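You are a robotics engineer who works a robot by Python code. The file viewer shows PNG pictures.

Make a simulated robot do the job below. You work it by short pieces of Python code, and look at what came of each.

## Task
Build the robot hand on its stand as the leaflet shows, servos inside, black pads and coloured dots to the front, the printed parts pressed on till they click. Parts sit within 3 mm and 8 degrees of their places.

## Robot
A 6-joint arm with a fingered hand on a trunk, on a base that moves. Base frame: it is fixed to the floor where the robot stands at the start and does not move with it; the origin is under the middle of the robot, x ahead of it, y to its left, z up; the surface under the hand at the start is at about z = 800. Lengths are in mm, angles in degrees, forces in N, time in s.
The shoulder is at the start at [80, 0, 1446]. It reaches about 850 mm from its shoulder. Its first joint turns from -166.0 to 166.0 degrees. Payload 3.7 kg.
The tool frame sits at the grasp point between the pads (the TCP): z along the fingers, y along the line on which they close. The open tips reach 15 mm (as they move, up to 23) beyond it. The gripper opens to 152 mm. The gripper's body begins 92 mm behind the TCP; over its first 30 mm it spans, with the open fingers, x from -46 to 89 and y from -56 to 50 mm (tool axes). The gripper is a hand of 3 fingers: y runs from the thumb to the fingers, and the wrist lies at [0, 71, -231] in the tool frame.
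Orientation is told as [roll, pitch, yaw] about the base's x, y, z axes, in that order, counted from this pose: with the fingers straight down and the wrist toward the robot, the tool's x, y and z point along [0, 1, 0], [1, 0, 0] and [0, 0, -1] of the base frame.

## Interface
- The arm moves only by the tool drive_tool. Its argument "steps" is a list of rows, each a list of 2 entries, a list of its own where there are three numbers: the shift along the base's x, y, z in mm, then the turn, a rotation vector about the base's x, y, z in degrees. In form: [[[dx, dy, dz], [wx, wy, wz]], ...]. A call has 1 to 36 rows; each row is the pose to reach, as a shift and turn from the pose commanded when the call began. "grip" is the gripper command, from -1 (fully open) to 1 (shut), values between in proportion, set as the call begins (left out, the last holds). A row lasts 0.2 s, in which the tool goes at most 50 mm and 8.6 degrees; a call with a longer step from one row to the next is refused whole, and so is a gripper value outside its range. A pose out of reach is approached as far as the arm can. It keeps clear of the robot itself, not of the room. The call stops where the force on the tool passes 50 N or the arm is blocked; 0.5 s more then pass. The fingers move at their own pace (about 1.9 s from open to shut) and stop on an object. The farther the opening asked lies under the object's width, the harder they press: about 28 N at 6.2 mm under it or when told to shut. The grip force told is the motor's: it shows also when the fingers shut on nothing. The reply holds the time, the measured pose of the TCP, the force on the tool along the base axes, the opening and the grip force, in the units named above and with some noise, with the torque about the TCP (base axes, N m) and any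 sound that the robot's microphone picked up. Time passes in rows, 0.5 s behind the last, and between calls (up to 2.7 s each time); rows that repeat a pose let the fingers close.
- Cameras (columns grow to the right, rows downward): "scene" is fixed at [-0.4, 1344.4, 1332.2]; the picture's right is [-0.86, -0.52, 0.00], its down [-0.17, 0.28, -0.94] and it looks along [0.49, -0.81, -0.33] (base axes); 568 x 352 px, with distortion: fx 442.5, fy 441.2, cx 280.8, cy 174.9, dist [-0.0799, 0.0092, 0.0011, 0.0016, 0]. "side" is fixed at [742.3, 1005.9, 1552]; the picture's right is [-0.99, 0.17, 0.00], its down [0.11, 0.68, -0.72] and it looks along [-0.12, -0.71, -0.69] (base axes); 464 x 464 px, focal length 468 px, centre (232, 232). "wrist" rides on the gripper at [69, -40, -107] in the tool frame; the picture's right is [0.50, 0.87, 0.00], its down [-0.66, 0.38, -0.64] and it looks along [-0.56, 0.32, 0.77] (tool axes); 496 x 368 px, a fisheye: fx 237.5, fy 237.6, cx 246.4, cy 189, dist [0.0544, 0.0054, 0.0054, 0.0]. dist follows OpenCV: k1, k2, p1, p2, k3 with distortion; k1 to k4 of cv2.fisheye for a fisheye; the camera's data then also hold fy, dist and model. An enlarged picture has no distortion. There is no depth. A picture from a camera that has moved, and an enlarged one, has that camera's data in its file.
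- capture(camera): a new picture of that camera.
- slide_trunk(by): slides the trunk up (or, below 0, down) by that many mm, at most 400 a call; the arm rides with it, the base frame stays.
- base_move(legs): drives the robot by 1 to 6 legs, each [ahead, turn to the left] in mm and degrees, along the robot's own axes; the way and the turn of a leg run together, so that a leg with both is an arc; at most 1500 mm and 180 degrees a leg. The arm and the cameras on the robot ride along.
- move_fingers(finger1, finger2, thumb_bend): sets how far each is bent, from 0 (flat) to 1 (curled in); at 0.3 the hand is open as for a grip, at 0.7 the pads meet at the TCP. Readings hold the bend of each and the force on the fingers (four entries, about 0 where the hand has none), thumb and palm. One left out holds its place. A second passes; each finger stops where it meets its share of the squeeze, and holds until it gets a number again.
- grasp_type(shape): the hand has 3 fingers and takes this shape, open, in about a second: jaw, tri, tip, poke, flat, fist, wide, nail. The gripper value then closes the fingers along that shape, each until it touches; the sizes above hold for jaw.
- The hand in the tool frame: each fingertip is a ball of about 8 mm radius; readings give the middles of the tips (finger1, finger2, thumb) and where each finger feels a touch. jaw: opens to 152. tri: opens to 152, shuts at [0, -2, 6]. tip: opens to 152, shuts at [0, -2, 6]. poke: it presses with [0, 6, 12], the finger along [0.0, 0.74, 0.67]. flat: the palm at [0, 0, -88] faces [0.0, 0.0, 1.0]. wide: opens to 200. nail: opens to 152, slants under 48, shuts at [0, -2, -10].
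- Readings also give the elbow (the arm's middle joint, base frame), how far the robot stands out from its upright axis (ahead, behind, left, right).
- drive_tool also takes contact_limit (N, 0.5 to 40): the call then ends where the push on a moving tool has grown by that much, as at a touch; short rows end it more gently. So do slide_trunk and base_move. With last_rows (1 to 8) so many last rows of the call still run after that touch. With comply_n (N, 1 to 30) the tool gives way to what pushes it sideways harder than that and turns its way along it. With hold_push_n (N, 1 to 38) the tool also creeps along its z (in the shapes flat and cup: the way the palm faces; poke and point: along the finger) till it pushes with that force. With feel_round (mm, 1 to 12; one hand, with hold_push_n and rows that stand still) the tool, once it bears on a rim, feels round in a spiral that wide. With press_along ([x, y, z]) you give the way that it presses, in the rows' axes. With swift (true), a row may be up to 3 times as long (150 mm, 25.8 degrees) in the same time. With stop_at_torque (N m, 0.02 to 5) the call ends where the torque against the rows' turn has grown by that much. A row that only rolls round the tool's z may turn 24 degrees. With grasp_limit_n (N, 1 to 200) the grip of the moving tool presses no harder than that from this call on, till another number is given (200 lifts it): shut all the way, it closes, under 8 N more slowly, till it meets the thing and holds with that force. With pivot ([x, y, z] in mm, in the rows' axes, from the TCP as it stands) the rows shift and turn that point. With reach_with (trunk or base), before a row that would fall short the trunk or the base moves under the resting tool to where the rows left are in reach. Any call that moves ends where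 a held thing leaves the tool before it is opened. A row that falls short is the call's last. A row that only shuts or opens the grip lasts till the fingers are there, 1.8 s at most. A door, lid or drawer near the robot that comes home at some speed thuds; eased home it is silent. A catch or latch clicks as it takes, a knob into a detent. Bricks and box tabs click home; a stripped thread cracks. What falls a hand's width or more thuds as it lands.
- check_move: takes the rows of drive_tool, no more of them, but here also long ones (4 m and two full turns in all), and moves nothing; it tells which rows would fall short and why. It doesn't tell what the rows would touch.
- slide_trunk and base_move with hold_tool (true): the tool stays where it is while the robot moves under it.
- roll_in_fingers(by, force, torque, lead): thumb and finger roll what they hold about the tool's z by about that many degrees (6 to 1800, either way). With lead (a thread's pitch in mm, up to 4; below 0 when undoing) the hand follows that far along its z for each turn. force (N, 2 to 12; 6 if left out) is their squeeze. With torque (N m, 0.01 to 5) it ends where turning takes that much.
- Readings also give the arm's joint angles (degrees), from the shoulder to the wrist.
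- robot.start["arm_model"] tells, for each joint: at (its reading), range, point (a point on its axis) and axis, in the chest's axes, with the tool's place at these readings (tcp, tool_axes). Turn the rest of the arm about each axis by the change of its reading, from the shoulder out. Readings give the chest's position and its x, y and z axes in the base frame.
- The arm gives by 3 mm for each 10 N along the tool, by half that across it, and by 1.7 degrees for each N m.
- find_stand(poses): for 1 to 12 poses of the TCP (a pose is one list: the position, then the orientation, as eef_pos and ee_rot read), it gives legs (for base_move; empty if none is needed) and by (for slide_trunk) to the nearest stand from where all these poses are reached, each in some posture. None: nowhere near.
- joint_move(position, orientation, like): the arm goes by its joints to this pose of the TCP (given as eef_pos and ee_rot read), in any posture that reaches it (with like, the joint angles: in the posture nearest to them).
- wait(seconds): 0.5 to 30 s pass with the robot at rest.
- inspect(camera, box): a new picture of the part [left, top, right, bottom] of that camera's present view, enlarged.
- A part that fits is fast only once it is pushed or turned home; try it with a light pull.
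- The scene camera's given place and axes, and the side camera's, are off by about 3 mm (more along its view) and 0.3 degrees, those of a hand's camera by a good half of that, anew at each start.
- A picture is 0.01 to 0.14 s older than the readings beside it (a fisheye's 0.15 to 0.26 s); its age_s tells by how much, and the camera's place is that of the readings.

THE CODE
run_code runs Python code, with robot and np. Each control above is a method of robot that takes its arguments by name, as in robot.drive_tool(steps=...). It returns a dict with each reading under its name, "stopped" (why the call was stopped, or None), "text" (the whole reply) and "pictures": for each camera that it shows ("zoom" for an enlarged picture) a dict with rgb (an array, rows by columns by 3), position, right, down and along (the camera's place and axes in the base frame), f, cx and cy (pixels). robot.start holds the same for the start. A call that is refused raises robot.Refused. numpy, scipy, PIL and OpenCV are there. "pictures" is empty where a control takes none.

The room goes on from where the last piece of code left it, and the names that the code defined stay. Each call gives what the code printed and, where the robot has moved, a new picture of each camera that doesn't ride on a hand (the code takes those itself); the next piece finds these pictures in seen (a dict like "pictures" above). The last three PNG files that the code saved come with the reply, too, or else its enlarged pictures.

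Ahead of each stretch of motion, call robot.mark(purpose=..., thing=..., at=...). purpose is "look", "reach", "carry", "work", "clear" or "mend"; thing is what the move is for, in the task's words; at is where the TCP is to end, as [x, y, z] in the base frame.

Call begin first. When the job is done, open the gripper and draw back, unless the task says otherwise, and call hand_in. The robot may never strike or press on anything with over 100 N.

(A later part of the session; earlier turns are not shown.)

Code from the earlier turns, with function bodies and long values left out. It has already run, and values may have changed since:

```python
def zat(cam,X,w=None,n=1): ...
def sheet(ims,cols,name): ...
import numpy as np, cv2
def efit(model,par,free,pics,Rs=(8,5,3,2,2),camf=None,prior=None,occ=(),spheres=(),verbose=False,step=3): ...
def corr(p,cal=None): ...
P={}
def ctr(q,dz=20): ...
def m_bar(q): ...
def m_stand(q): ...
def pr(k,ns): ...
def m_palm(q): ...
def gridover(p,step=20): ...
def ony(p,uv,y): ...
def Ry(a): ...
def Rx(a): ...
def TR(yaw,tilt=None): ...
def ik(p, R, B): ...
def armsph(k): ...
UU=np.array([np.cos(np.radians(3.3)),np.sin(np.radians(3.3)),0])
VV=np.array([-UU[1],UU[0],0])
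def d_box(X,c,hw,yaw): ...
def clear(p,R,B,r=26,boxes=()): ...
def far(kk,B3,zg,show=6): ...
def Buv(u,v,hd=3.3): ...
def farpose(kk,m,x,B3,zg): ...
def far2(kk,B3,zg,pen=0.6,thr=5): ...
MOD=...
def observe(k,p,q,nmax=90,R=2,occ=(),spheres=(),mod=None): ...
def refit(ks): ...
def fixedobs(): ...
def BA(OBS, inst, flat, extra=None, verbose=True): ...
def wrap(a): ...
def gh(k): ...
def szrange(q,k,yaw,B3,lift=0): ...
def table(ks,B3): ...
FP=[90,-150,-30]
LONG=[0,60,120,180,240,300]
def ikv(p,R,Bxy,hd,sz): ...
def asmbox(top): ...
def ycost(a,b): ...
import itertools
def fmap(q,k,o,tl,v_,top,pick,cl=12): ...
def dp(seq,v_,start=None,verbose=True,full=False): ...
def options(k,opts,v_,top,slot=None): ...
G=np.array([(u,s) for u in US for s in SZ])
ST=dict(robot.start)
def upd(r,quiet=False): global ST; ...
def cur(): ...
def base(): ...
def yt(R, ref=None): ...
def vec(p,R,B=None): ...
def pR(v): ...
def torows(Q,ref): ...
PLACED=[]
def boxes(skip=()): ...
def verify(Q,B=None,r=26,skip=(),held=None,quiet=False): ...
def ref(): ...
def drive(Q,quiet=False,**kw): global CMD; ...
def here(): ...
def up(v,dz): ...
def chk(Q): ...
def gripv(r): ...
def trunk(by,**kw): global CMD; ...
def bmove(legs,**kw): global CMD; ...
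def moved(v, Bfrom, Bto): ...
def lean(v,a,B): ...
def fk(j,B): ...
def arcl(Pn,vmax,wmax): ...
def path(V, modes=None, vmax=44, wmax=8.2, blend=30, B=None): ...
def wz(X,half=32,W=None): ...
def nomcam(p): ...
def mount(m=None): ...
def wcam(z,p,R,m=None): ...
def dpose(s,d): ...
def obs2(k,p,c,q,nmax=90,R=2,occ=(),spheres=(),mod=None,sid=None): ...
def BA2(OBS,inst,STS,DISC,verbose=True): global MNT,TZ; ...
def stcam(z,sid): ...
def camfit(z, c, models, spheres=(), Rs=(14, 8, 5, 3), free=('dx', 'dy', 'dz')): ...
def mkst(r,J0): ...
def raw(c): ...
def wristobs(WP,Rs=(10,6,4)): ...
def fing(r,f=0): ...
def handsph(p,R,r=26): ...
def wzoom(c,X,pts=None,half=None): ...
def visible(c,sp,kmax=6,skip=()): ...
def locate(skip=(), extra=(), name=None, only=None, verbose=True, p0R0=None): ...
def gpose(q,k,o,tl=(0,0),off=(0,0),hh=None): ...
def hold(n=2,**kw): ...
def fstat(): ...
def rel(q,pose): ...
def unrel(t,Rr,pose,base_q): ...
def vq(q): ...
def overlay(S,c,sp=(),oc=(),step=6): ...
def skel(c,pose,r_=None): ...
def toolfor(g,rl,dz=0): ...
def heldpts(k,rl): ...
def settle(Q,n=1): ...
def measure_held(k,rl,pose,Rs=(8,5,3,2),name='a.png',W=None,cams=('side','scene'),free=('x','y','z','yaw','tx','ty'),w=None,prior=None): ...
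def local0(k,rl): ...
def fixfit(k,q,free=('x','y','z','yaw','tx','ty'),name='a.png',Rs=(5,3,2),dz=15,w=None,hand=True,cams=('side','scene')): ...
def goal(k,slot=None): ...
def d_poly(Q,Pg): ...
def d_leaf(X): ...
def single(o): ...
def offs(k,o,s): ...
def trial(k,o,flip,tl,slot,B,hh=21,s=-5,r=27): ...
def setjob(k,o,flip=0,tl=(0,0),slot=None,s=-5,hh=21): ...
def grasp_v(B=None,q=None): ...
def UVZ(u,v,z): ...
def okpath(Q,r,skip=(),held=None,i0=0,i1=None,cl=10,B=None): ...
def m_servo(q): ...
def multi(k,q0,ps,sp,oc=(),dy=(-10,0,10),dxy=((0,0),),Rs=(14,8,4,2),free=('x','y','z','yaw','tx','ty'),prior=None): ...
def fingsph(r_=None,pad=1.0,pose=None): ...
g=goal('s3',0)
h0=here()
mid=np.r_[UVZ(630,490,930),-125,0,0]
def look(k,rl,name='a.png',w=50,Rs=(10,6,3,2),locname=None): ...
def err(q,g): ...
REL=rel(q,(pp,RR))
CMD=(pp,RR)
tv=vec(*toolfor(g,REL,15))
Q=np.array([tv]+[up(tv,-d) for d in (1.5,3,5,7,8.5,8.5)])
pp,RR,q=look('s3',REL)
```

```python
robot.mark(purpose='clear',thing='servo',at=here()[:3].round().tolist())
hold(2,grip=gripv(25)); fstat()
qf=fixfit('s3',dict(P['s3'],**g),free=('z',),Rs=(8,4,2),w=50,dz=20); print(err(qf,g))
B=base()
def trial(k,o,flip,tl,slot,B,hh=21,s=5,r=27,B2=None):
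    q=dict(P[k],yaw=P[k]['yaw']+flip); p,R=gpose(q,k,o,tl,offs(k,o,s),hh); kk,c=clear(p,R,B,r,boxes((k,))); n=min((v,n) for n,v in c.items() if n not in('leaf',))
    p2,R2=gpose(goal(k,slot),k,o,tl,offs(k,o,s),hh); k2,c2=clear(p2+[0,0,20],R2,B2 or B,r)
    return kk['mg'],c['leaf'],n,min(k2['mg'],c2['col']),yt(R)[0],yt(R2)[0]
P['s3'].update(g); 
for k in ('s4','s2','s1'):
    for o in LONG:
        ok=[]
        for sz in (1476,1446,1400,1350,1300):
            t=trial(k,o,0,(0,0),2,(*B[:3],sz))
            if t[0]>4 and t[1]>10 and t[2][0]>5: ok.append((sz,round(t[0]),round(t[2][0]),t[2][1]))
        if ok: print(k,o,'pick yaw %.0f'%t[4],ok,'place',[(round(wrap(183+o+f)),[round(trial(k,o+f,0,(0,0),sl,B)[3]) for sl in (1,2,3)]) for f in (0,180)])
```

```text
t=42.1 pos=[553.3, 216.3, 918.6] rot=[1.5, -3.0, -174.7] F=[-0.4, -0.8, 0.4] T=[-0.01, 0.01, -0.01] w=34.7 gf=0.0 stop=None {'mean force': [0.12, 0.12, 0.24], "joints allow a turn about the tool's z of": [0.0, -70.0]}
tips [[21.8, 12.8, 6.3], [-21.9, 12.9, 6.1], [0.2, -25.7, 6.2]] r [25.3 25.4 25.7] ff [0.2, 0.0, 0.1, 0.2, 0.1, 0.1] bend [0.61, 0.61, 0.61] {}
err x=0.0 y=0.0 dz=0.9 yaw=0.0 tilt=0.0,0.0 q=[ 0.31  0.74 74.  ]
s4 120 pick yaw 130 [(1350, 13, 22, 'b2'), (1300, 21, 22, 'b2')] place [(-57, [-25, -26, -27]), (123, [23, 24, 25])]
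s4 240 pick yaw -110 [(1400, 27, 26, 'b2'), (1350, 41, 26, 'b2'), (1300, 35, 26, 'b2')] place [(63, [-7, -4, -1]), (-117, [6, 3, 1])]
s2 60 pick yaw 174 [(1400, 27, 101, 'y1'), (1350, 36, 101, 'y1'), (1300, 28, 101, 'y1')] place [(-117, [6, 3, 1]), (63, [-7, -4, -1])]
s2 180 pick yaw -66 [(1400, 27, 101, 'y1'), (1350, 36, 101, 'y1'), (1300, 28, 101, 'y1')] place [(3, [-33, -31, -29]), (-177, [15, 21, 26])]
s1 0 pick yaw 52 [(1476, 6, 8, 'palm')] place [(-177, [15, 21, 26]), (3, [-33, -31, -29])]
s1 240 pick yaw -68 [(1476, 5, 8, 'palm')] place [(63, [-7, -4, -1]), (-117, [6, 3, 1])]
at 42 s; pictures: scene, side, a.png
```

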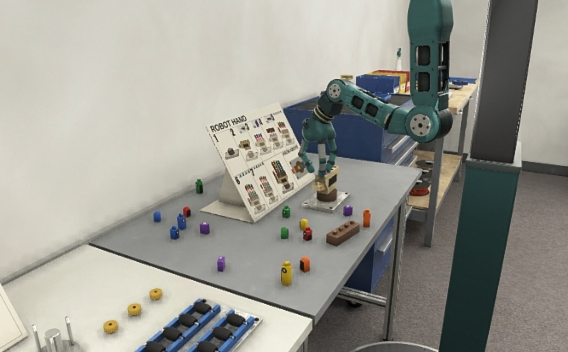

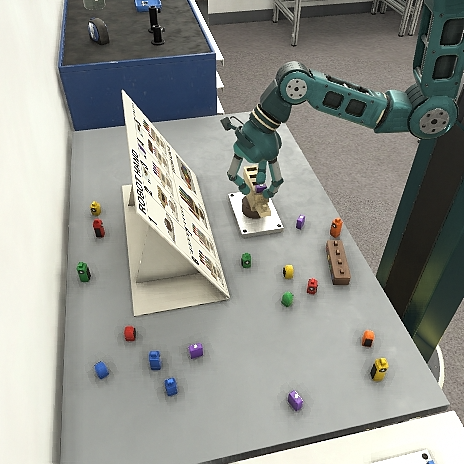

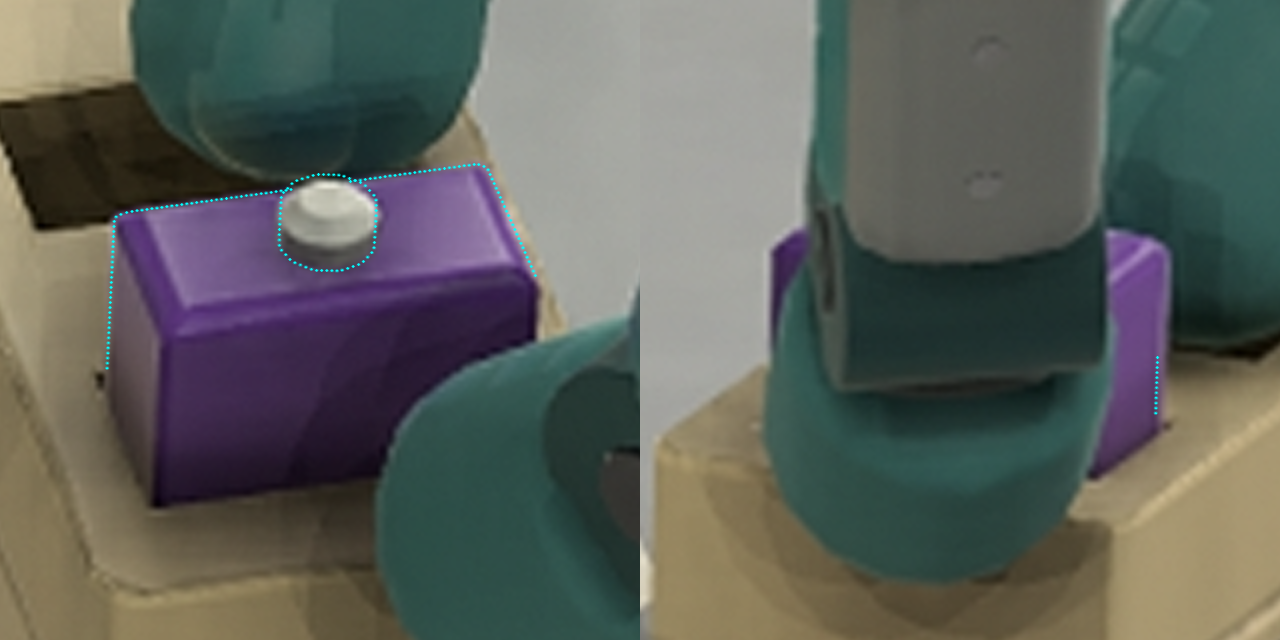

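```python
P['s3'].update(z=g['z']+0.9,tx=0,ty=0); PLACED.append('s3')
def gh(k): return 14 if k=='bar' else 21 if k[0]=='s' else P[k]['h']-12 if k[1]=='3' else P[k]['h']-8
CACHE={}; TILTOK=dict(s4=(4,),r3=(7,),b3=(7,14),b1=(8,),b2=(8,))
st0=[(np.where((G[:,0]==220)&(G[:,1]==1440),0,1e6),-175,[[] for _ in G])]; R_=[]
for perm in itertools.permutations(['s4','s2','s1']):
    for sl in ((2,1,3),(3,1,2),(3,2,1),(2,3,1)):
        c,pa=dp([(s,LONG,925,i) for s,i in zip(perm,sl)]+[('bar',LONG,925,None),('o1',FP,940,None)],245,st0); R_.append((c,pa))
for c,pa in sorted(R_,key=lambda t:t[0])[:4]: print(round(c,1)); [print('   ',x) for x in pa]
```

```text
39.0
    ('s4', 2, 0, 180, (0, 0), -170, (220, 1380), -177, (120, 1380))
    ('s2', 1, 300, 180, (0, 0), -126, (120, 1380), 123, (120, 1380))
    ('s1', 3, 240, 180, (0, 0), 112, (120, 1380), 63, (120, 1474))
    ('bar', None, 300, 0, (0, 0), -70, (120, 1474), 123, (120, 1474))
    ('o1', None, -30, 0, (0, 0), -92, (120, 1474), 153, (120, 1474))
40.0
    ('s4', 3, 0, 180, (0, 0), -170, (220, 1380), -177, (120, 1380))
    ('s2', 2, 300, 180, (0, 0), -126, (120, 1380), 123, (120, 1380))
    ('s1', 1, 60, 0, (0, 0), 112, (120, 1380), -117, (120, 1400))
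    ('bar', None, 300, 0, (0, 0), -70, (120, 1400), 123, (120, 1400))
    ('o1', None, -30, 0, (0, 0), -92, (120, 1400), 153, (120, 1400))
40.0
    ('s4', 2, 0, 180, (0, 0), -170, (220, 1380), -177, (120, 1380))
    ('s2', 3, 300, 180, (0, 0), -126, (120, 1380), 123, (120, 1380))
    ('s1', 1, 60, 0, (0, 0), 112, (120, 1380), -117, (120, 1400))
    ('bar', None, 300, 0, (0, 0), -70, (120, 1400), 123, (120, 1400))
    ('o1', None, -30, 0, (0, 0), -92, (120, 1400), 153, (120, 1400))
40.1
    ('s4', 3, 0, 180, (0, 0), -170, (220, 1380), -177, (120, 1380))
    ('s2', 1, 300, 180, (0, 0), -126, (120, 1380), 123, (120, 1380))
    ('s1', 2, 60, 0, (0, 0), 112, (120, 1380), -117, (120, 1420))
    ('bar', None, 300, 0, (0, 0), -70, (120, 1420), 123, (120, 1420))
    ('o1', None, -30, 0, (0, 0), -92, (120, 1420), 153, (120, 1420))
at 42 s; pictures: none, as the robot has not moved
```

```python
def reach(k,thing,lift=35,above=45,by=0,via=(),r=25,modes=None,prev=None,cl=8,dry=False,lean=(0,0,0),i0=2):
    B=base(); B2=(*B[:3],B[3]+by); gv=grasp_v(B2); pre=gv+np.r_[lean[0],lean[1],above-by,0,0,0]; h0=here()
    V=[h0]+([up(h0,lift)] if lift else [])+[np.array(v,float) for v in via]+[pre]
    Q=settle(path(V,modes,blend=45),0 if by else 2); ok=okpath(Q,r,i0=i0 if lift else 0,cl=cl)
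    m,w=verify(path([up(pre,by),up(gv,22),gv],B=B2),B2,r=26,skip=(k,))
    if dry or not ok or m<2: print('not driven',gv); return None
    robot.mark(purpose='reach',thing=thing,at=gv[:3].round().tolist())
    r_=drive(Q)
    if r_['stopped']: return None
    if by: trunk(by)
    return True
def grab(k,force,r=26,name='a.png',cl=3,lname=None,dy=(-12,0,12),down=None):
    global CMD,REL
    pp,RR,L=locate(name=lname)
    if L and k in L['Z']:
        sp=fingsph(ST,1.5,(pp,RR)); q=efit(MOD[k],P[k],['x','y','yaw'],[wcam(L['Z'][k],pp,RR)],Rs=(4,2),spheres=sp,prior={'yaw':(P[k]['yaw'],2)})
        print('part refit %.1f %.1f %.1f'%(q['x']-P[k]['x'],q['y']-P[k]['y'],q['yaw']-P[k]['yaw']),np.round(q['_q'],2))
        if q['_q'][1]>.55 and np.hypot(q['x']-P[k]['x'],q['y']-P[k]['y'])<2: P[k].update(x=q['x'],y=q['y'],yaw=q['yaw'])
    CMD=(pp,RR); gv=grasp_v(); Q=settle(path([here(),up(gv,20),gv],vmax=18),1)
    if not okpath(Q,r+1,skip=(k,),cl=cl): print('not driven'); return
    r_=drive(Q,grip=gripv(r))
    if r_['stopped']: return
    print('aim',gv); hold(1,grip=1,grasp_limit_n=force,quiet=True); upd(robot.wait(seconds=0.5)); fstat()
    return inhand(k,P[k],name,dy)
def inhand(k,q0,name='a.png',dy=(-12,0,12),w=50):
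    global CMD,REL
    pp,RR,L=locate(skip=(k,),extra=local0(k,rel(q0,cur()))); W=L['W'] if L else robot.capture(camera='wrist')['pictures']['wrist']; sp=fingsph(ST,1,(pp,RR)); q0=dict(q0); q0.setdefault('tx',0); q0.setdefault('ty',0)
    oc=[s for n in P if n!=k and np.linalg.norm(ctr(P[n])-ctr(q0))<170 for s in MOD[n](P[n])]
    cams=[c for c in('side','scene') if not(c=='scene' and ctr(q0)@UU>860 and ctr(q0)@VV<230)]
    ps=[wcam(wzoom(wcam(W,pp,RR),None,MOD[k](q0)),pp,RR)]+[corr(zat(c,ctr(q0,15),w=w,n=2)) for c in cams]
    q=multi(k,q0,ps,sp,oc,dy=dy,Rs=(22,13,7,4,2),prior={'tx':(0,8),'ty':(0,8),'z':(q0['z']+1,4)})
    print('in hand:',err(q,q0)); REL=rel(q,(pp,RR)); CMD=(pp,RR); print('rel',REL[0].round(1))
    if name: sheet([overlay(MOD[k](q),a,sp,oc) for a in ps],3,name)
    return q
setjob('s4',240,0,(0,0),2,s=5,hh=21)
reach('s4','servo',by=-46,via=[np.r_[UVZ(600,450,945),-135,0,0]],dry=True)
```

```text
11 rows; joint margin (-0.5, 3, [-23.0, -5.0, 120.0, 5.0, -76.0, 173.0]) max dj 12 near: {}
2 rows; joint margin (27.1, 1, [-23.0, 33.0, 48.0, 33.0, -54.0, 124.0]) max dj 5 near: {'b2': (26, 1)}
not driven [ 726.28  539.46  827.11 -109.97    0.     -0.  ]
at 42 s; pictures: scene, side
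```

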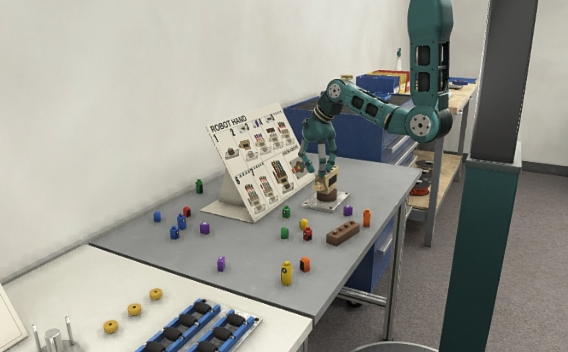

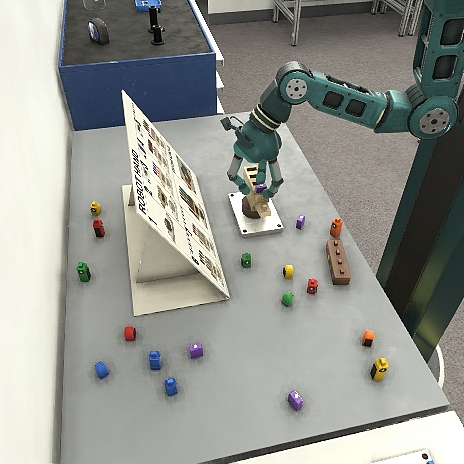

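```python
if reach('s4','servo',by=-46,via=[np.r_[UVZ(600,450,945),-120,0,0]]):
    q=grab('s4',12)
```

```text
11 rows; joint margin (8.5, 0, [0.0, -12.0, 127.0, 11.0, -79.0, 163.0]) max dj 12 near: {}
2 rows; joint margin (27.1, 1, [-23.0, 33.0, 48.0, 33.0, -54.0, 124.0]) max dj 5 near: {'b2': (26, 1)}
t=45.1 pos=[726.4, 538.3, 918.8] rot=[0.1, 0.1, -110.2] F=[1.0, -0.2, 0.0] T=[-0.02, 0.0, 0.02] w=34.2 gf=0.0 stop=None {"joints allow a turn about the tool's z of": [30.0, -50.0]}
t=46.3 pos=[725.5, 539.1, 872.2] rot=[0.2, 0.2, -110.2] F=[-0.5, -0.5, -0.8] T=[0.01, 0.01, 0.01] w=34.2 gf=0.0 stop=None {}
locate d [ 0.77  0.61  1.15 -0.1   0.09  0.06] true [726.3 539.7 873.4] b1:0.08 b2:0.11 s4:0.05 g3:0.08 r2:0.22
part refit 0.2 0.1 -0.1 [  0.32   0.67 389.  ]
6 rows; joint margin (25.7, 5, [-23.0, 33.0, 47.0, 33.0, -54.0, 124.0]) max dj 4 near: {'b2': (26, 5)}
t=47.7 pos=[726.2, 539.2, 827.2] rot=[0.2, 0.2, -110.2] F=[-0.5, -0.5, 0.5] T=[-0.03, -0.03, 0.0] w=35.9 gf=0.1 stop=None {"joints allow a turn about the tool's z of": [30.0, -30.0]}
aim [ 726.48  539.57  827.11 -110.1     0.     -0.  ]
t=49.6 pos=[726.1, 539.1, 827.2] rot=[0.2, 0.2, -110.2] F=[0.9, -0.5, -0.4] T=[0.03, 0.0, -0.01] w=13.2 gf=12.3 stop=None {'mean force': [-0.18, 0.46, -0.18], 'touch': [[9.0, 1.7, 4.3], [-4.2, 2.1, 4.6], [2.5, -9.1, 5.8]]}
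tips [[12.2, 7.6, 5.1], [-8.5, 5.4, 5.3], [-0.5, -12.7, 5.3]] r [14.4 10.1 12.7] ff [9.7, 7.9, 0.1, 0.0, 9.2, 0.0] bend [0.68, 0.69, 0.66] {'touch': [[9.0, 1.7, 4.3], [-4.2, 2.1, 4.6], [2.5, -9.1, 5.8]]}
locate d [ 0.5   1.48 -1.08  0.29  0.18  0.02] true [726.6 540.6 826.1] b1:0.05 b2:0.09
in hand: err x=0.8 y=0.8 dz=1.7 yaw=0.4 tilt=-0.3,3.5 q=[  0.24   0.76 558.  ]
rel [ 5.1 -2.3 24.3]
at 50 s; pictures: scene, side, a.png
```

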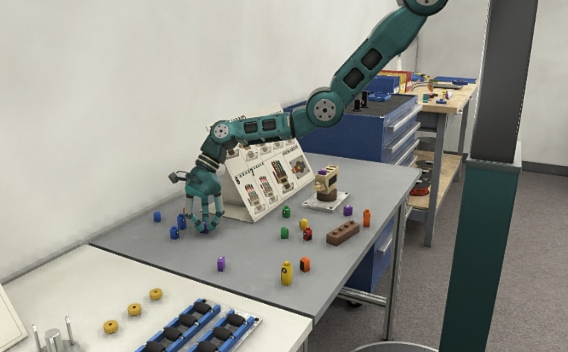

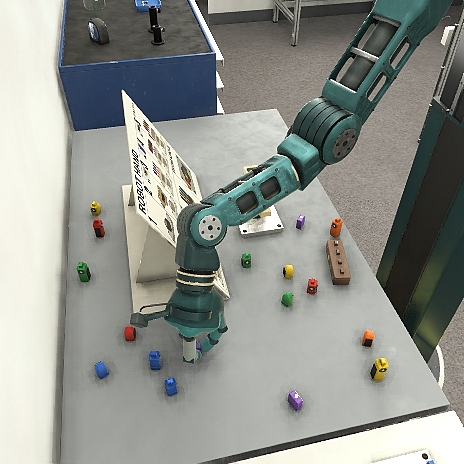

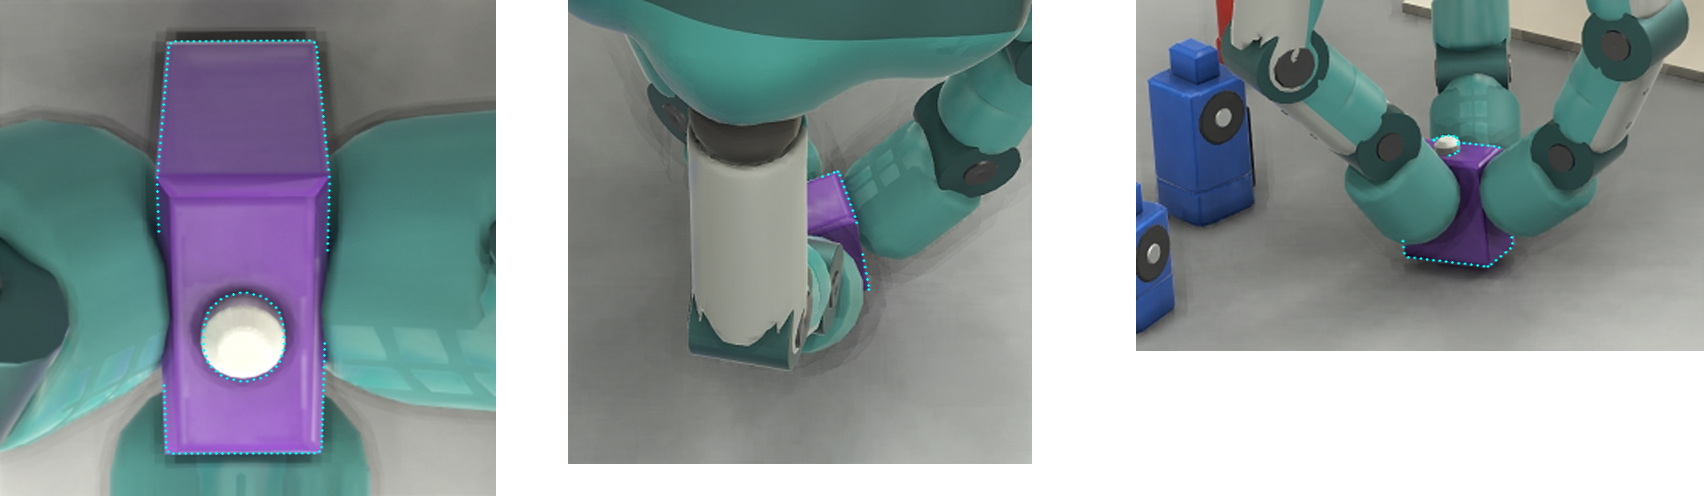

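```python
def carry(k,thing,g,dz,lift=50,over=25,via=(),modes=None,r=16,cl=3,dry=False,lshift=(0,0,0),name='a.png',i0=1):
    global CMD
    tv=vec(*toolfor(g,REL,dz)); h0=here()
    V=[h0]+([h0+np.r_[lshift[0],lshift[1],lift,0,0,0]] if lift else [])+[np.array(v,float) for v in via]+[up(tv,over),tv]
    Q=settle(path(V,modes,blend=40),2); ok=okpath(Q,r,skip=(k,),held=heldpts(k,REL),i0=i0,cl=cl); print('target',tv)
    if dry or not ok: print('not driven'); return None
    robot.mark(purpose='carry',thing=thing,at=toolfor(g,REL)[0].round().tolist())
    r_=drive(Q); fstat()
    if r_['stopped']: return None
    return see(k,g,name)
def see(k,g,name='a.png',Rs=(12,7,4,2)):
    global CMD,REL
    c0=CMD; pp,RR,q=look(k,REL,name=name,Rs=Rs,w=None if k=='bar' else 50); r2=rel(q,(pp,RR))
    print(err(q,g),'| slip',(r2[0]-REL[0]).round(1),'| arm off',(pp-c0[0]).round(1) if c0 else ''); REL=r2; CMD=(pp,RR); return q
def align(k,g,dz,name='a.png'):
    tv=vec(*toolfor(g,REL,dz)); Q=settle(path([here(),tv],wmax=3),2)
    t=chk(Q)
    if not t.startswith('every'): print(t); return
    drive(Q,quiet=True); return see(k,g,name,Rs=(8,4,2))
g=goal('s4',2)
robot.mark(purpose='carry',thing='servo',at=toolfor(g,REL,8)[0].round().tolist())
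trunk(76)
q=carry('s4','servo',g,14+4,lift=0,via=[np.r_[UVZ(605,440,950),-112,0,0]],i0=0)
```

```text
t=51.1 pos=[725.8, 538.0, 902.6] rot=[0.1, 0.2, -110.2] F=[0.1, 0.1, -0.9] T=[0.0, 0.0, -0.02] w=13.2 gf=12.1 stop=None {'touch': [[9.1, 2.2, 5.5], [-5.0, 1.9, 4.7], [2.9, -8.8, 5.4]]}
29 rows; joint margin (-32.6, 17, [2.0, 11.0, 95.0, -3.0, -148.0, -4.0]) max dj 17 near: {'h_palm': (4, 26), 'h_s3': (12, 21), 'palm': (14, 28), 's3': (17, 28)}
would fall short: row 11, 12, 13, 14, 15, 16, 17, 18, 19, 20, 21, 22, 23, 24, 25, 26, 27, 28, 29 (row 11: joint 5 at its end (1 is at the shoulder); short by 15.0 mm and 8.0 degrees; another posture of the arm reaches the last pose; with reach_with the robot looks for a place from which the rows are in reach)
target [554.85 162.66 932.27  62.61  -0.26   3.66]
not driven
at 51 s; pictures: scene, side
```

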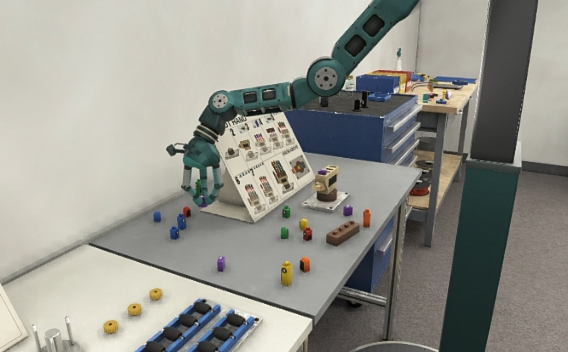

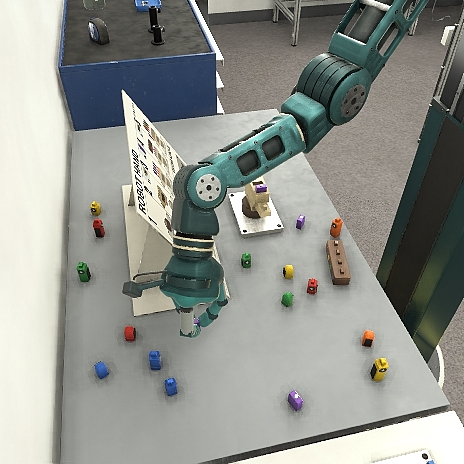

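```python
g=goal('s4',2); g['yaw']-=180
q=carry('s4','servo',g,14+4,lift=0,via=[np.r_[UVZ(605,440,950),-112,0,0]],i0=0)
```

```text
16 rows; joint margin (8.2, 11, [39.0, -6.0, 114.0, 44.0, -107.0, 94.0]) max dj 16 near: {'h_palm': (4, 13), 'h_s3': (12, 10), 'palm': (14, 15), 's3': (21, 10)}
target [ 540.61  162.96  932.27 -117.39    0.26   -3.66]
t=54.8 pos=[540.5, 163.7, 932.8] rot=[3.1, 1.9, -116.9] F=[0.4, 0.1, -0.2] T=[0.02, -0.04, -0.01] w=12.2 gf=12.1 stop=None {'mean force': [-0.14, 0.14, 0.22], 'touch': [[9.2, 2.2, 5.0], [-4.2, 2.3, 5.0], [3.2, -8.3, 5.2]], "joints allow a turn about the tool's z of": [80.0, -10.0]}
tips [[10.9, 6.6, 5.2], [-8.5, 5.4, 5.3], [-0.5, -12.7, 5.3]] r [12.7 10.1 12.7] ff [11.5, 5.3, 0.1, 0.0, 11.6, 0.1] bend [0.68, 0.69, 0.66] {'touch': [[9.2, 2.2, 5.0], [-4.2, 2.3, 5.0], [3.2, -8.3, 5.2]]}
locate d [-0.44  0.32 -0.07 -0.05  0.15  0.13] true [540.1 164.  932.7] palm:0.17 stand:0.19 g2:0.19 y3:0.31 o1:0.16 r2:0.16
err x=-0.2 y=1.2 dz=17.9 yaw=0.5 tilt=-0.1,-0.8 q=[  0.42   0.63 437.  ] | slip [ 0.4 -0.2  0.6] | arm off [-0.6  1.1  0.5]
at 55 s; pictures: scene, side, a.png
```

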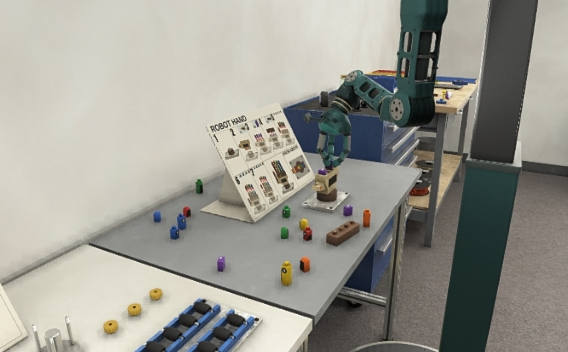

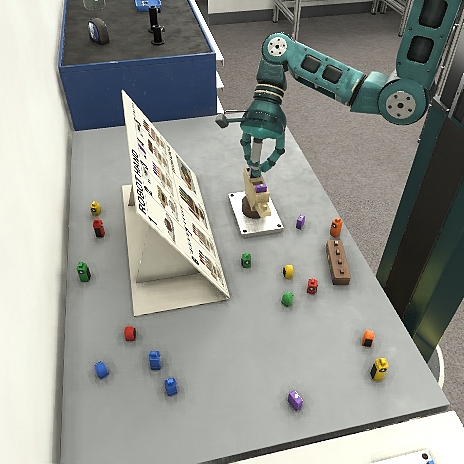

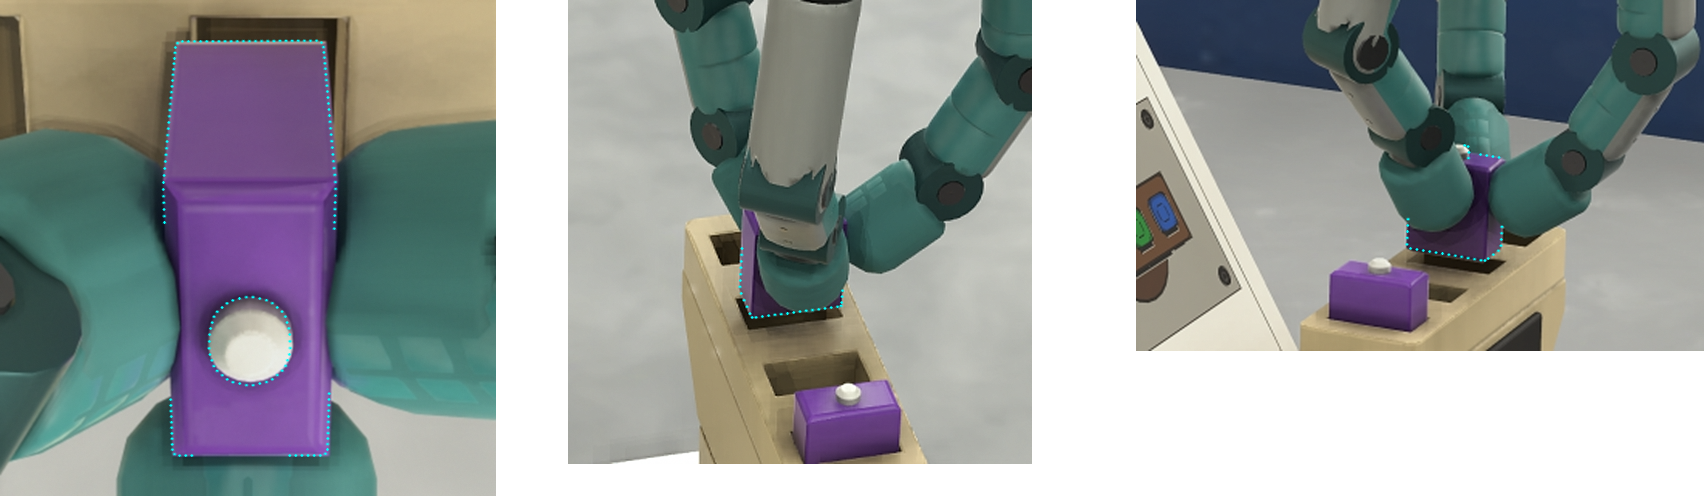

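```python
def dip(k,g,z0,z1,lim=3):
    tv=vec(*toolfor(g,REL,z0)); n=int(np.ceil((z0-z1)/2)); Q=np.array([tv]+[up(tv,-d) for d in np.linspace(0,z0-z1,n+1)[1:]]+[up(tv,z1-z0)])
    r=drive(Q,contact_limit=lim); fstat(); return r
def good(q,g,t=0.8): return abs(q['x']-g['x'])<t and abs(q['y']-g['y'])<t and abs(wrap(q['yaw']-g['yaw']))<2 and np.hypot(q['tx'],q['ty'])<2.5
q=align('s4',g,15.5)
if good(q,g):
    r=dip('s4',g,15,5.5); q=see('s4',g,'b.png')
```

```text
locate d [-1.71 -0.14 -0.74 -0.15  0.07 -0.  ] true [540.3 163.8 930.8] palm:0.15 stand:0.18 g2:0.22 y3:0.15 o1:0.16 g3:0.19
err x=-0.1 y=0.9 dz=16.0 yaw=-0.1 tilt=0.4,-0.7 q=[  0.48   0.62 494.  ] | slip [ 0.1 -0.1 -0.2] | arm off [-0.3  0.9  0.3]
at 56 s; pictures: scene, side, a.png
```

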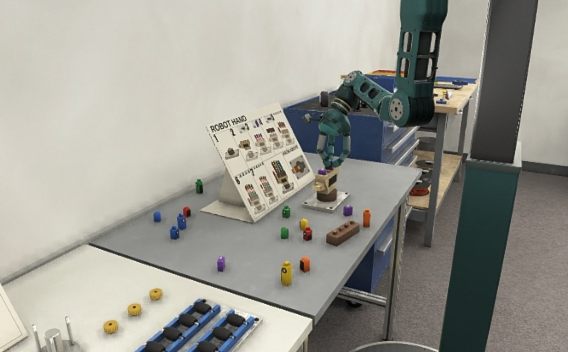

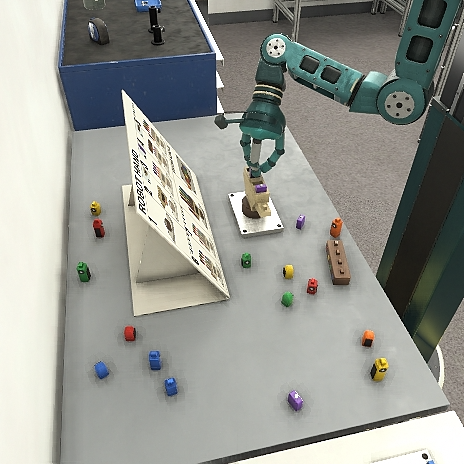

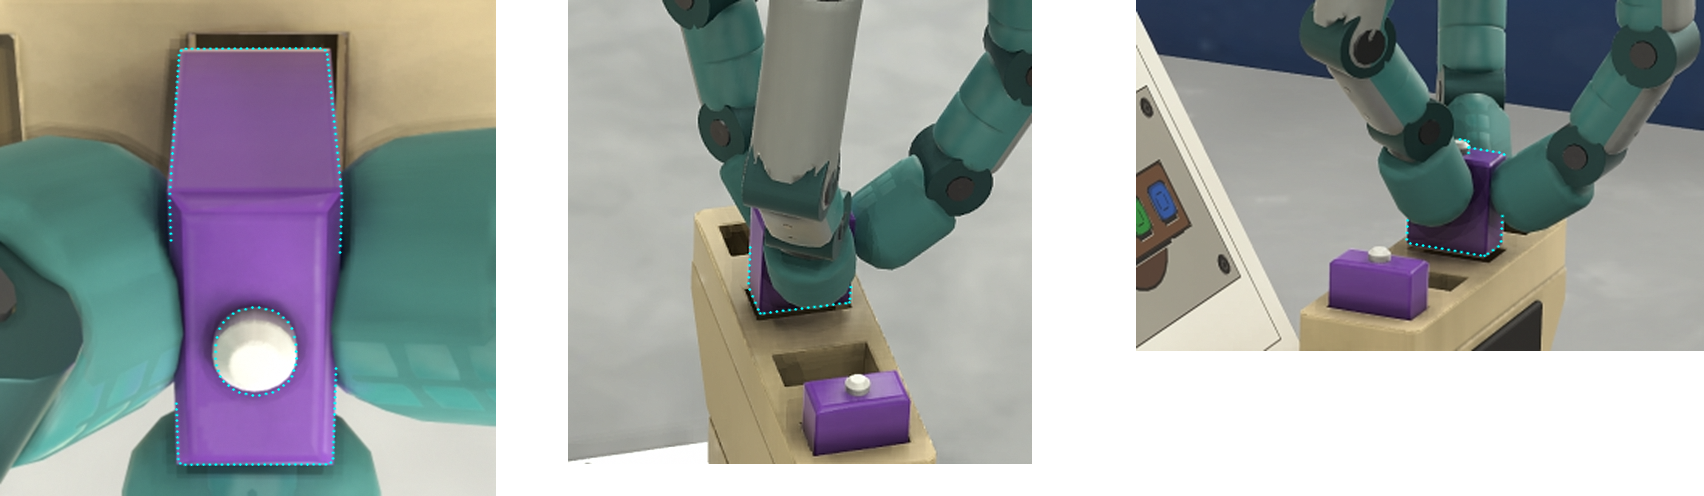

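```python
tv=vec(*toolfor(g,REL,15.5)); Q=np.array([tv,tv]+[up(tv,-d) for d in (1.5,3,5,7,9,10,10)])
r=drive(Q,contact_limit=3); fstat(); q=see('s4',g,'a.png')
```

```text
t=57.3 pos=[542.1, 161.9, 927.7] rot=[1.8, 1.1, -117.4] F=[-0.2, -0.2, 0.5] T=[0.01, 0.03, -0.01] w=12.6 gf=9.9 stop=stopped in row 5: the force on the tool changed by as much as was asked; the commanded pose now lies on the row's line, as far along as the tool got {'touch': [[8.9, 1.6, 4.9], [-4.1, 2.2, 6.4], [2.4, -8.2, 4.8]], "joints allow a turn about the tool's z of": [70.0, -10.0], 'stopped in row 5': "the force on the tool changed by as much as was asked; the commanded pose now lies on the row's line, as far along as the tool got"}
TEXT: time: 57.3 | eef_pos: [542.1, 161.9, 927.7] | ee_rot: [1.8, 1.1, -117.4] | force: [-0.2, -0.2, 0.5] | ft_torque: [0.01, 0.03, -0.01] | gripper_width: 12.6 | gripper_force: 9.9 | shape: jaw | bend: [0.68, 0.69, 0.66] | finger forces: [10.8, 3.8, 0.0, 0.1, 10.8, 0.0] | fingertips: [[12.4, 7.4, 5.4], [-9.1, 5.5, 5.5], [-0.5, -12.7, 5.3]] | touch: [[8.9, 1.6, 4.9], [-4.1, 2.2, 6.4], [2.4, -8.2, 4.8]] | joint angles: [40.5, -4.6, 0.0, 107.5, 42.
tips [[12.4, 7.4, 5.4], [-9.1, 5.5, 5.5], [-0.5, -12.7, 5.3]] r [14.4 10.6 12.7] ff [10.8, 3.8, 0.0, 0.1, 10.8, 0.0] bend [0.68, 0.69, 0.66] {'touch': [[8.9, 1.6, 4.9], [-4.1, 2.2, 6.4], [2.4, -8.2, 4.8]]}
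locate d [-1.01  0.67  1.13 -0.16 -0.01  0.04] true [541.1 162.6 928.8] palm:0.18 stand:0.14 g2:0.25 y3:0.26 o1:0.13 r2:0.23
err x=1.3 y=-0.5 dz=15.5 yaw=0.1 tilt=-0.2,0.5 q=[  0.33   0.7  369.  ] | slip [ 0.8 -0.3 -1.4] | arm off
at 57 s; pictures: scene, side, a.png
```

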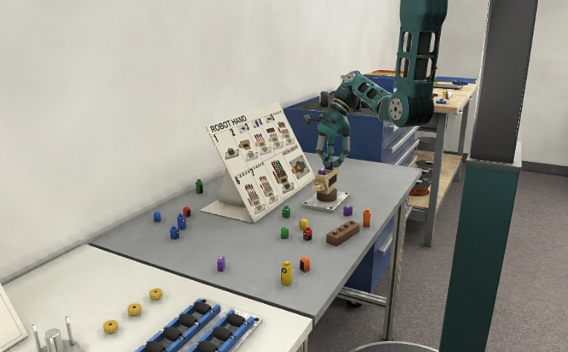

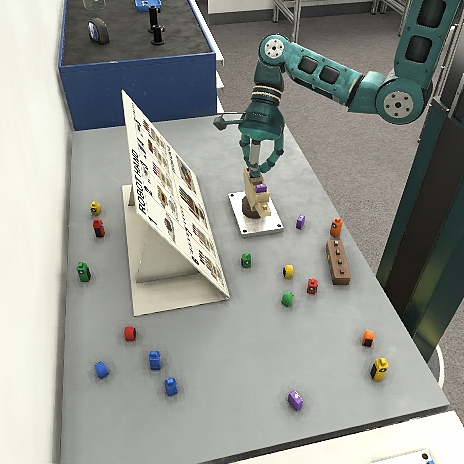

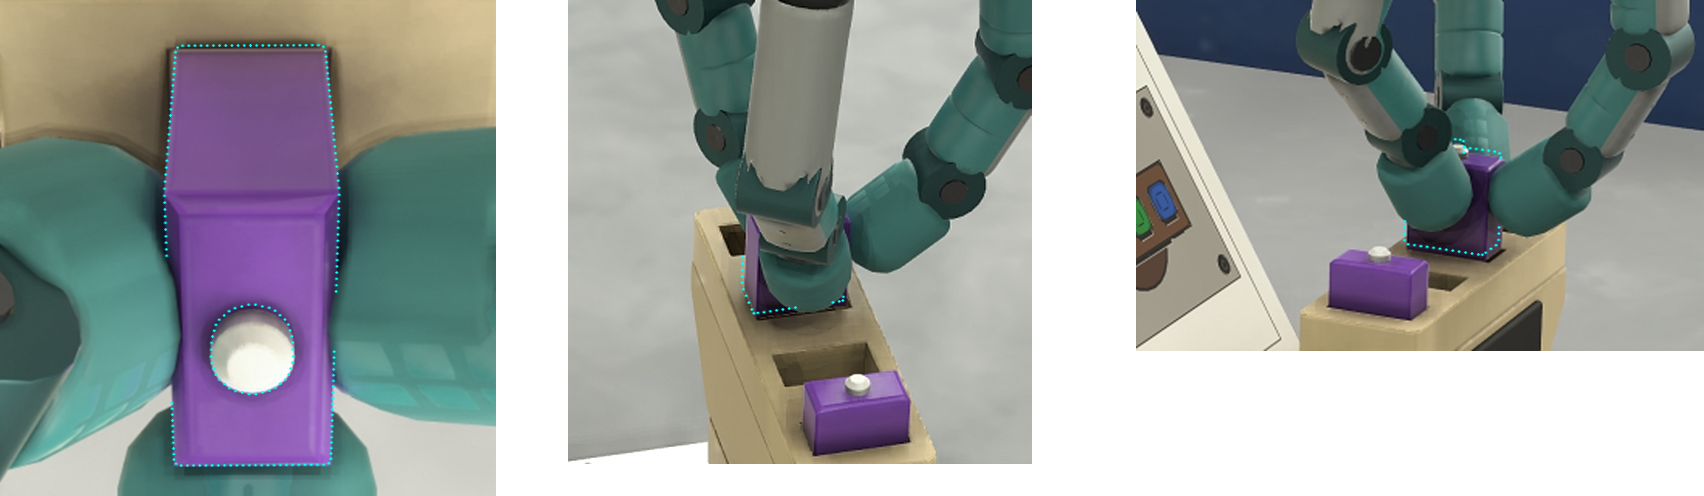

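```python
v=here(); sh=[0.3,0.6,0.9,1.2,1.5,1.5,1.5,1.3,1.1,1.0,1.0,1.0,1.0,1.0]
Q=np.array([v+np.r_[-UU*s,0,0,0] for s in sh])
robot.mark(purpose='work',thing='servo',at=toolfor(g,REL,6)[0].round().tolist())
r=drive(Q,hold_push_n=2.5,press_along=[0,0,-1]); CMD=None; fstat(); q=see('s4',g,'a.png')
```

```text
t=60.6 pos=[540.0, 162.4, 919.5] rot=[1.8, 1.1, -117.4] F=[-1.0, -0.6, 2.2] T=[-0.01, 0.05, 0.0] w=12.6 gf=9.6 stop=None {'mean force': [0.23, -0.15, 0.26], 'touch': [[9.4, 1.9, 5.2], [-5.9, 2.6, 9.8], [3.1, -7.7, 4.1]], "joints allow a turn about the tool's z of": [80.0, -20.0]}
tips [[12.4, 7.4, 5.4], [-10.0, 5.2, 5.2], [-0.5, -12.7, 5.3]] r [14.4 11.3 12.7] ff [9.8, 5.2, 0.0, 0.1, 9.8, 0.0] bend [0.68, 0.69, 0.66] {'touch': [[9.4, 1.9, 5.2], [-5.9, 2.6, 9.8], [3.1, -7.7, 4.1]]}
locate d [ 0.2   0.08 -0.48 -0.15  0.02  0.03] true [540.2 162.5 919. ] palm:0.12 stand:0.14 g2:0.21 y3:0.22 o1:0.13 r2:0.25
err x=0.9 y=-0.5 dz=5.7 yaw=0.0 tilt=0.0,-0.9 q=[  0.2    0.86 323.  ] | slip [ 0.4 -0.4  0. ] | arm off
at 61 s; pictures: scene, side, a.png
```

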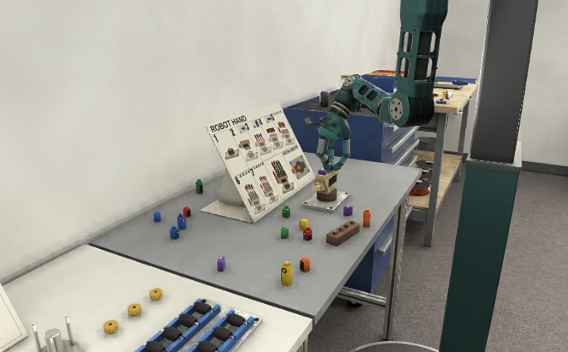

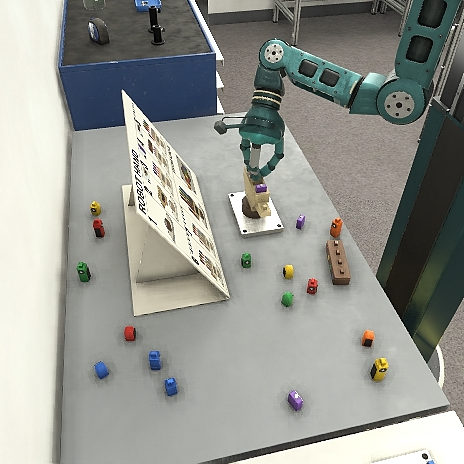

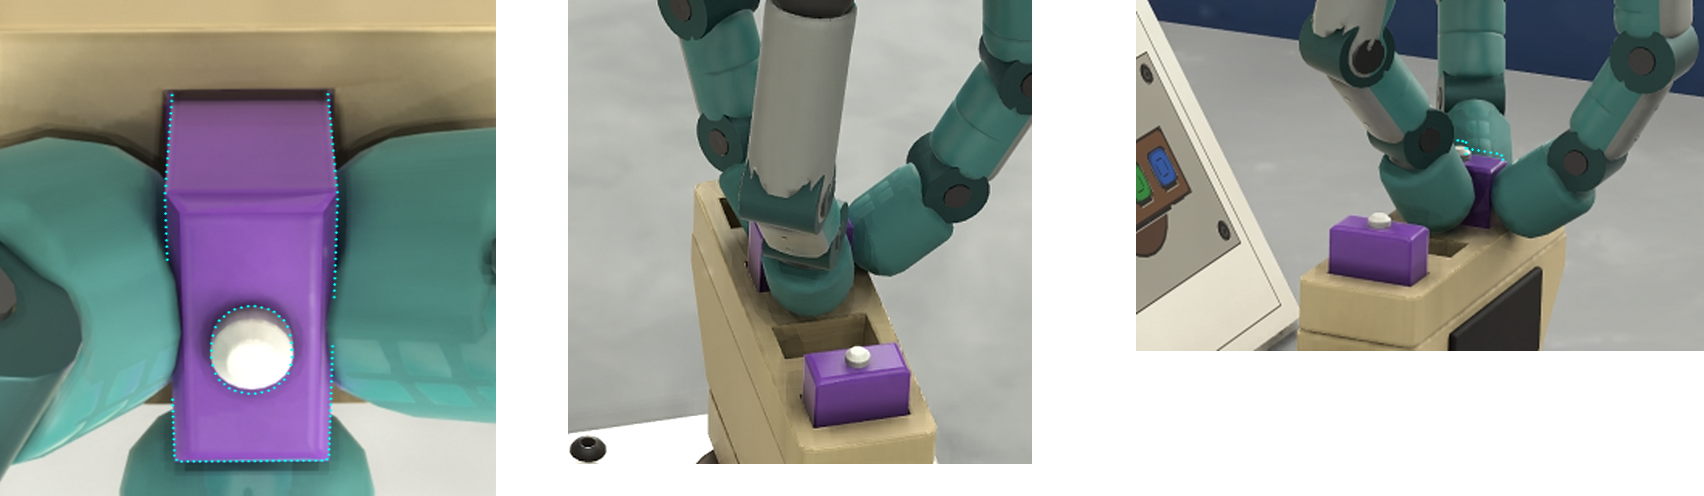

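```python
for k in ('s1','s2','s3','s4'): P[k].update(a=23,b=12.0)
_wcam=wcam
def measure_held(k,rl,pose,Rs=(8,5,3,2),name='a.png',W=None,cams=('side','scene'),free=('x','y','z','yaw','tx','ty'),w=None,prior=None):
    pp,RR=pose; q=unrel(*rl,pose,P[k]); sp=fingsph(ST,1.2,pose); W=W or robot.capture(camera='wrist')['pictures']['wrist']
    oc=[s for n in P if n!=k and np.linalg.norm(ctr(P[n])-ctr(q))<170 for s in MOD[n](P[n])]
    zw=wcam(wzoom(wcam(W,pp,RR),None,MOD[k](q)),pp,RR); zw['rs']=max(1,zw['f']/520); zw['w']=0.5
    ps=[zw]+[corr(zat(c,ctr(q,15),w=w,n=2)) for c in cams]
    for c in ps[1:]: c['rs']=c['f']/3500
    q=efit(MOD[k],q,list(free),ps,Rs=Rs,spheres=sp,occ=oc,prior=prior)
    if name: sheet([overlay(MOD[k](q),a,sp,oc) for a in ps],3,name)
    return q,ps
def see(k,g,name='a.png',Rs=(7,4,2.5,1.5)):
    global CMD,REL
    c0=CMD; pp,RR,q=look(k,REL,name=name,Rs=Rs,w=None if k=='bar' else 50); r2=rel(q,(pp,RR))
    print(err(q,g),'| slip',(r2[0]-REL[0]).round(1),'| arm off',(pp-c0[0]).round(1) if c0 else ''); REL=r2; CMD=(pp,RR); return q
q=see('s4',g,'b.png')
robot.mark(purpose='clear',thing='servo',at=up(here(),35)[:3].round().tolist())
hold(2,grip=gripv(25),quiet=True)
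P['s4'].update(g,z=g['z']+0.9,tx=0,ty=0); PLACED.append('s4')
setjob('s2',180,0,(0,0),3,s=5,hh=23)
print(offs('s2',180,5),single(180))
if reach('s2','servo',by=-76,via=[np.r_[UVZ(570,330,962),-105,0,0]],lift=40):
    for k in ('s3','s4'): print(k,err(fixfit(k,P[k],free=('x','y','z'),w=50,dz=20,name=None),goal(k,dict(s3=0,s4=2)[k])))
```

```text
locate d [ 0.19  0.1  -0.49 -0.15  0.02  0.03] true [540.2 162.5 919. ] palm:0.12 stand:0.12 g2:0.27 y3:0.21 o1:0.13 r2:0.24
err x=-0.6 y=-0.5 dz=4.1 yaw=-0.0 tilt=0.0,0.5 q=[  0.12   0.99 294.  ] | slip [-1.3  0.7  1.5] | arm off [-0.  0. -0.]
(np.float64(5.0), np.float64(0.0)) (2, 0)
13 rows; joint margin (11.6, 0, [25.0, -8.0, 118.0, 42.0, -103.0, 103.0]) max dj 10 near: {'s3': (26, 0)}
2 rows; joint margin (28.1, 1, [-43.0, 33.0, 49.0, 39.0, -69.0, 102.0]) max dj 4 near: {}
t=65.8 pos=[579.1, 668.3, 949.4] rot=[-0.1, -0.3, -65.8] F=[-0.2, -0.2, -0.6] T=[0.0, 0.03, -0.01] w=34.0 gf=0.0 stop=None {"joints allow a turn about the tool's z of": [50.0, -50.0]}
t=67.2 pos=[578.2, 668.4, 874.2] rot=[0.0, -0.3, -65.8] F=[-0.8, 0.4, 0.6] T=[-0.01, -0.01, 0.0] w=34.0 gf=0.1 stop=None {}
s3 err x=-0.1 y=-0.4 dz=0.6 yaw=0.0 tilt=0.0,0.0 q=[  0.36   0.78 153.  ]
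s4 err x=-0.5 y=-0.3 dz=0.6 yaw=-180.0 tilt=0.0,0.0 q=[  0.32   0.78 148.  ]
at 67 s; pictures: scene, side, b.png
```

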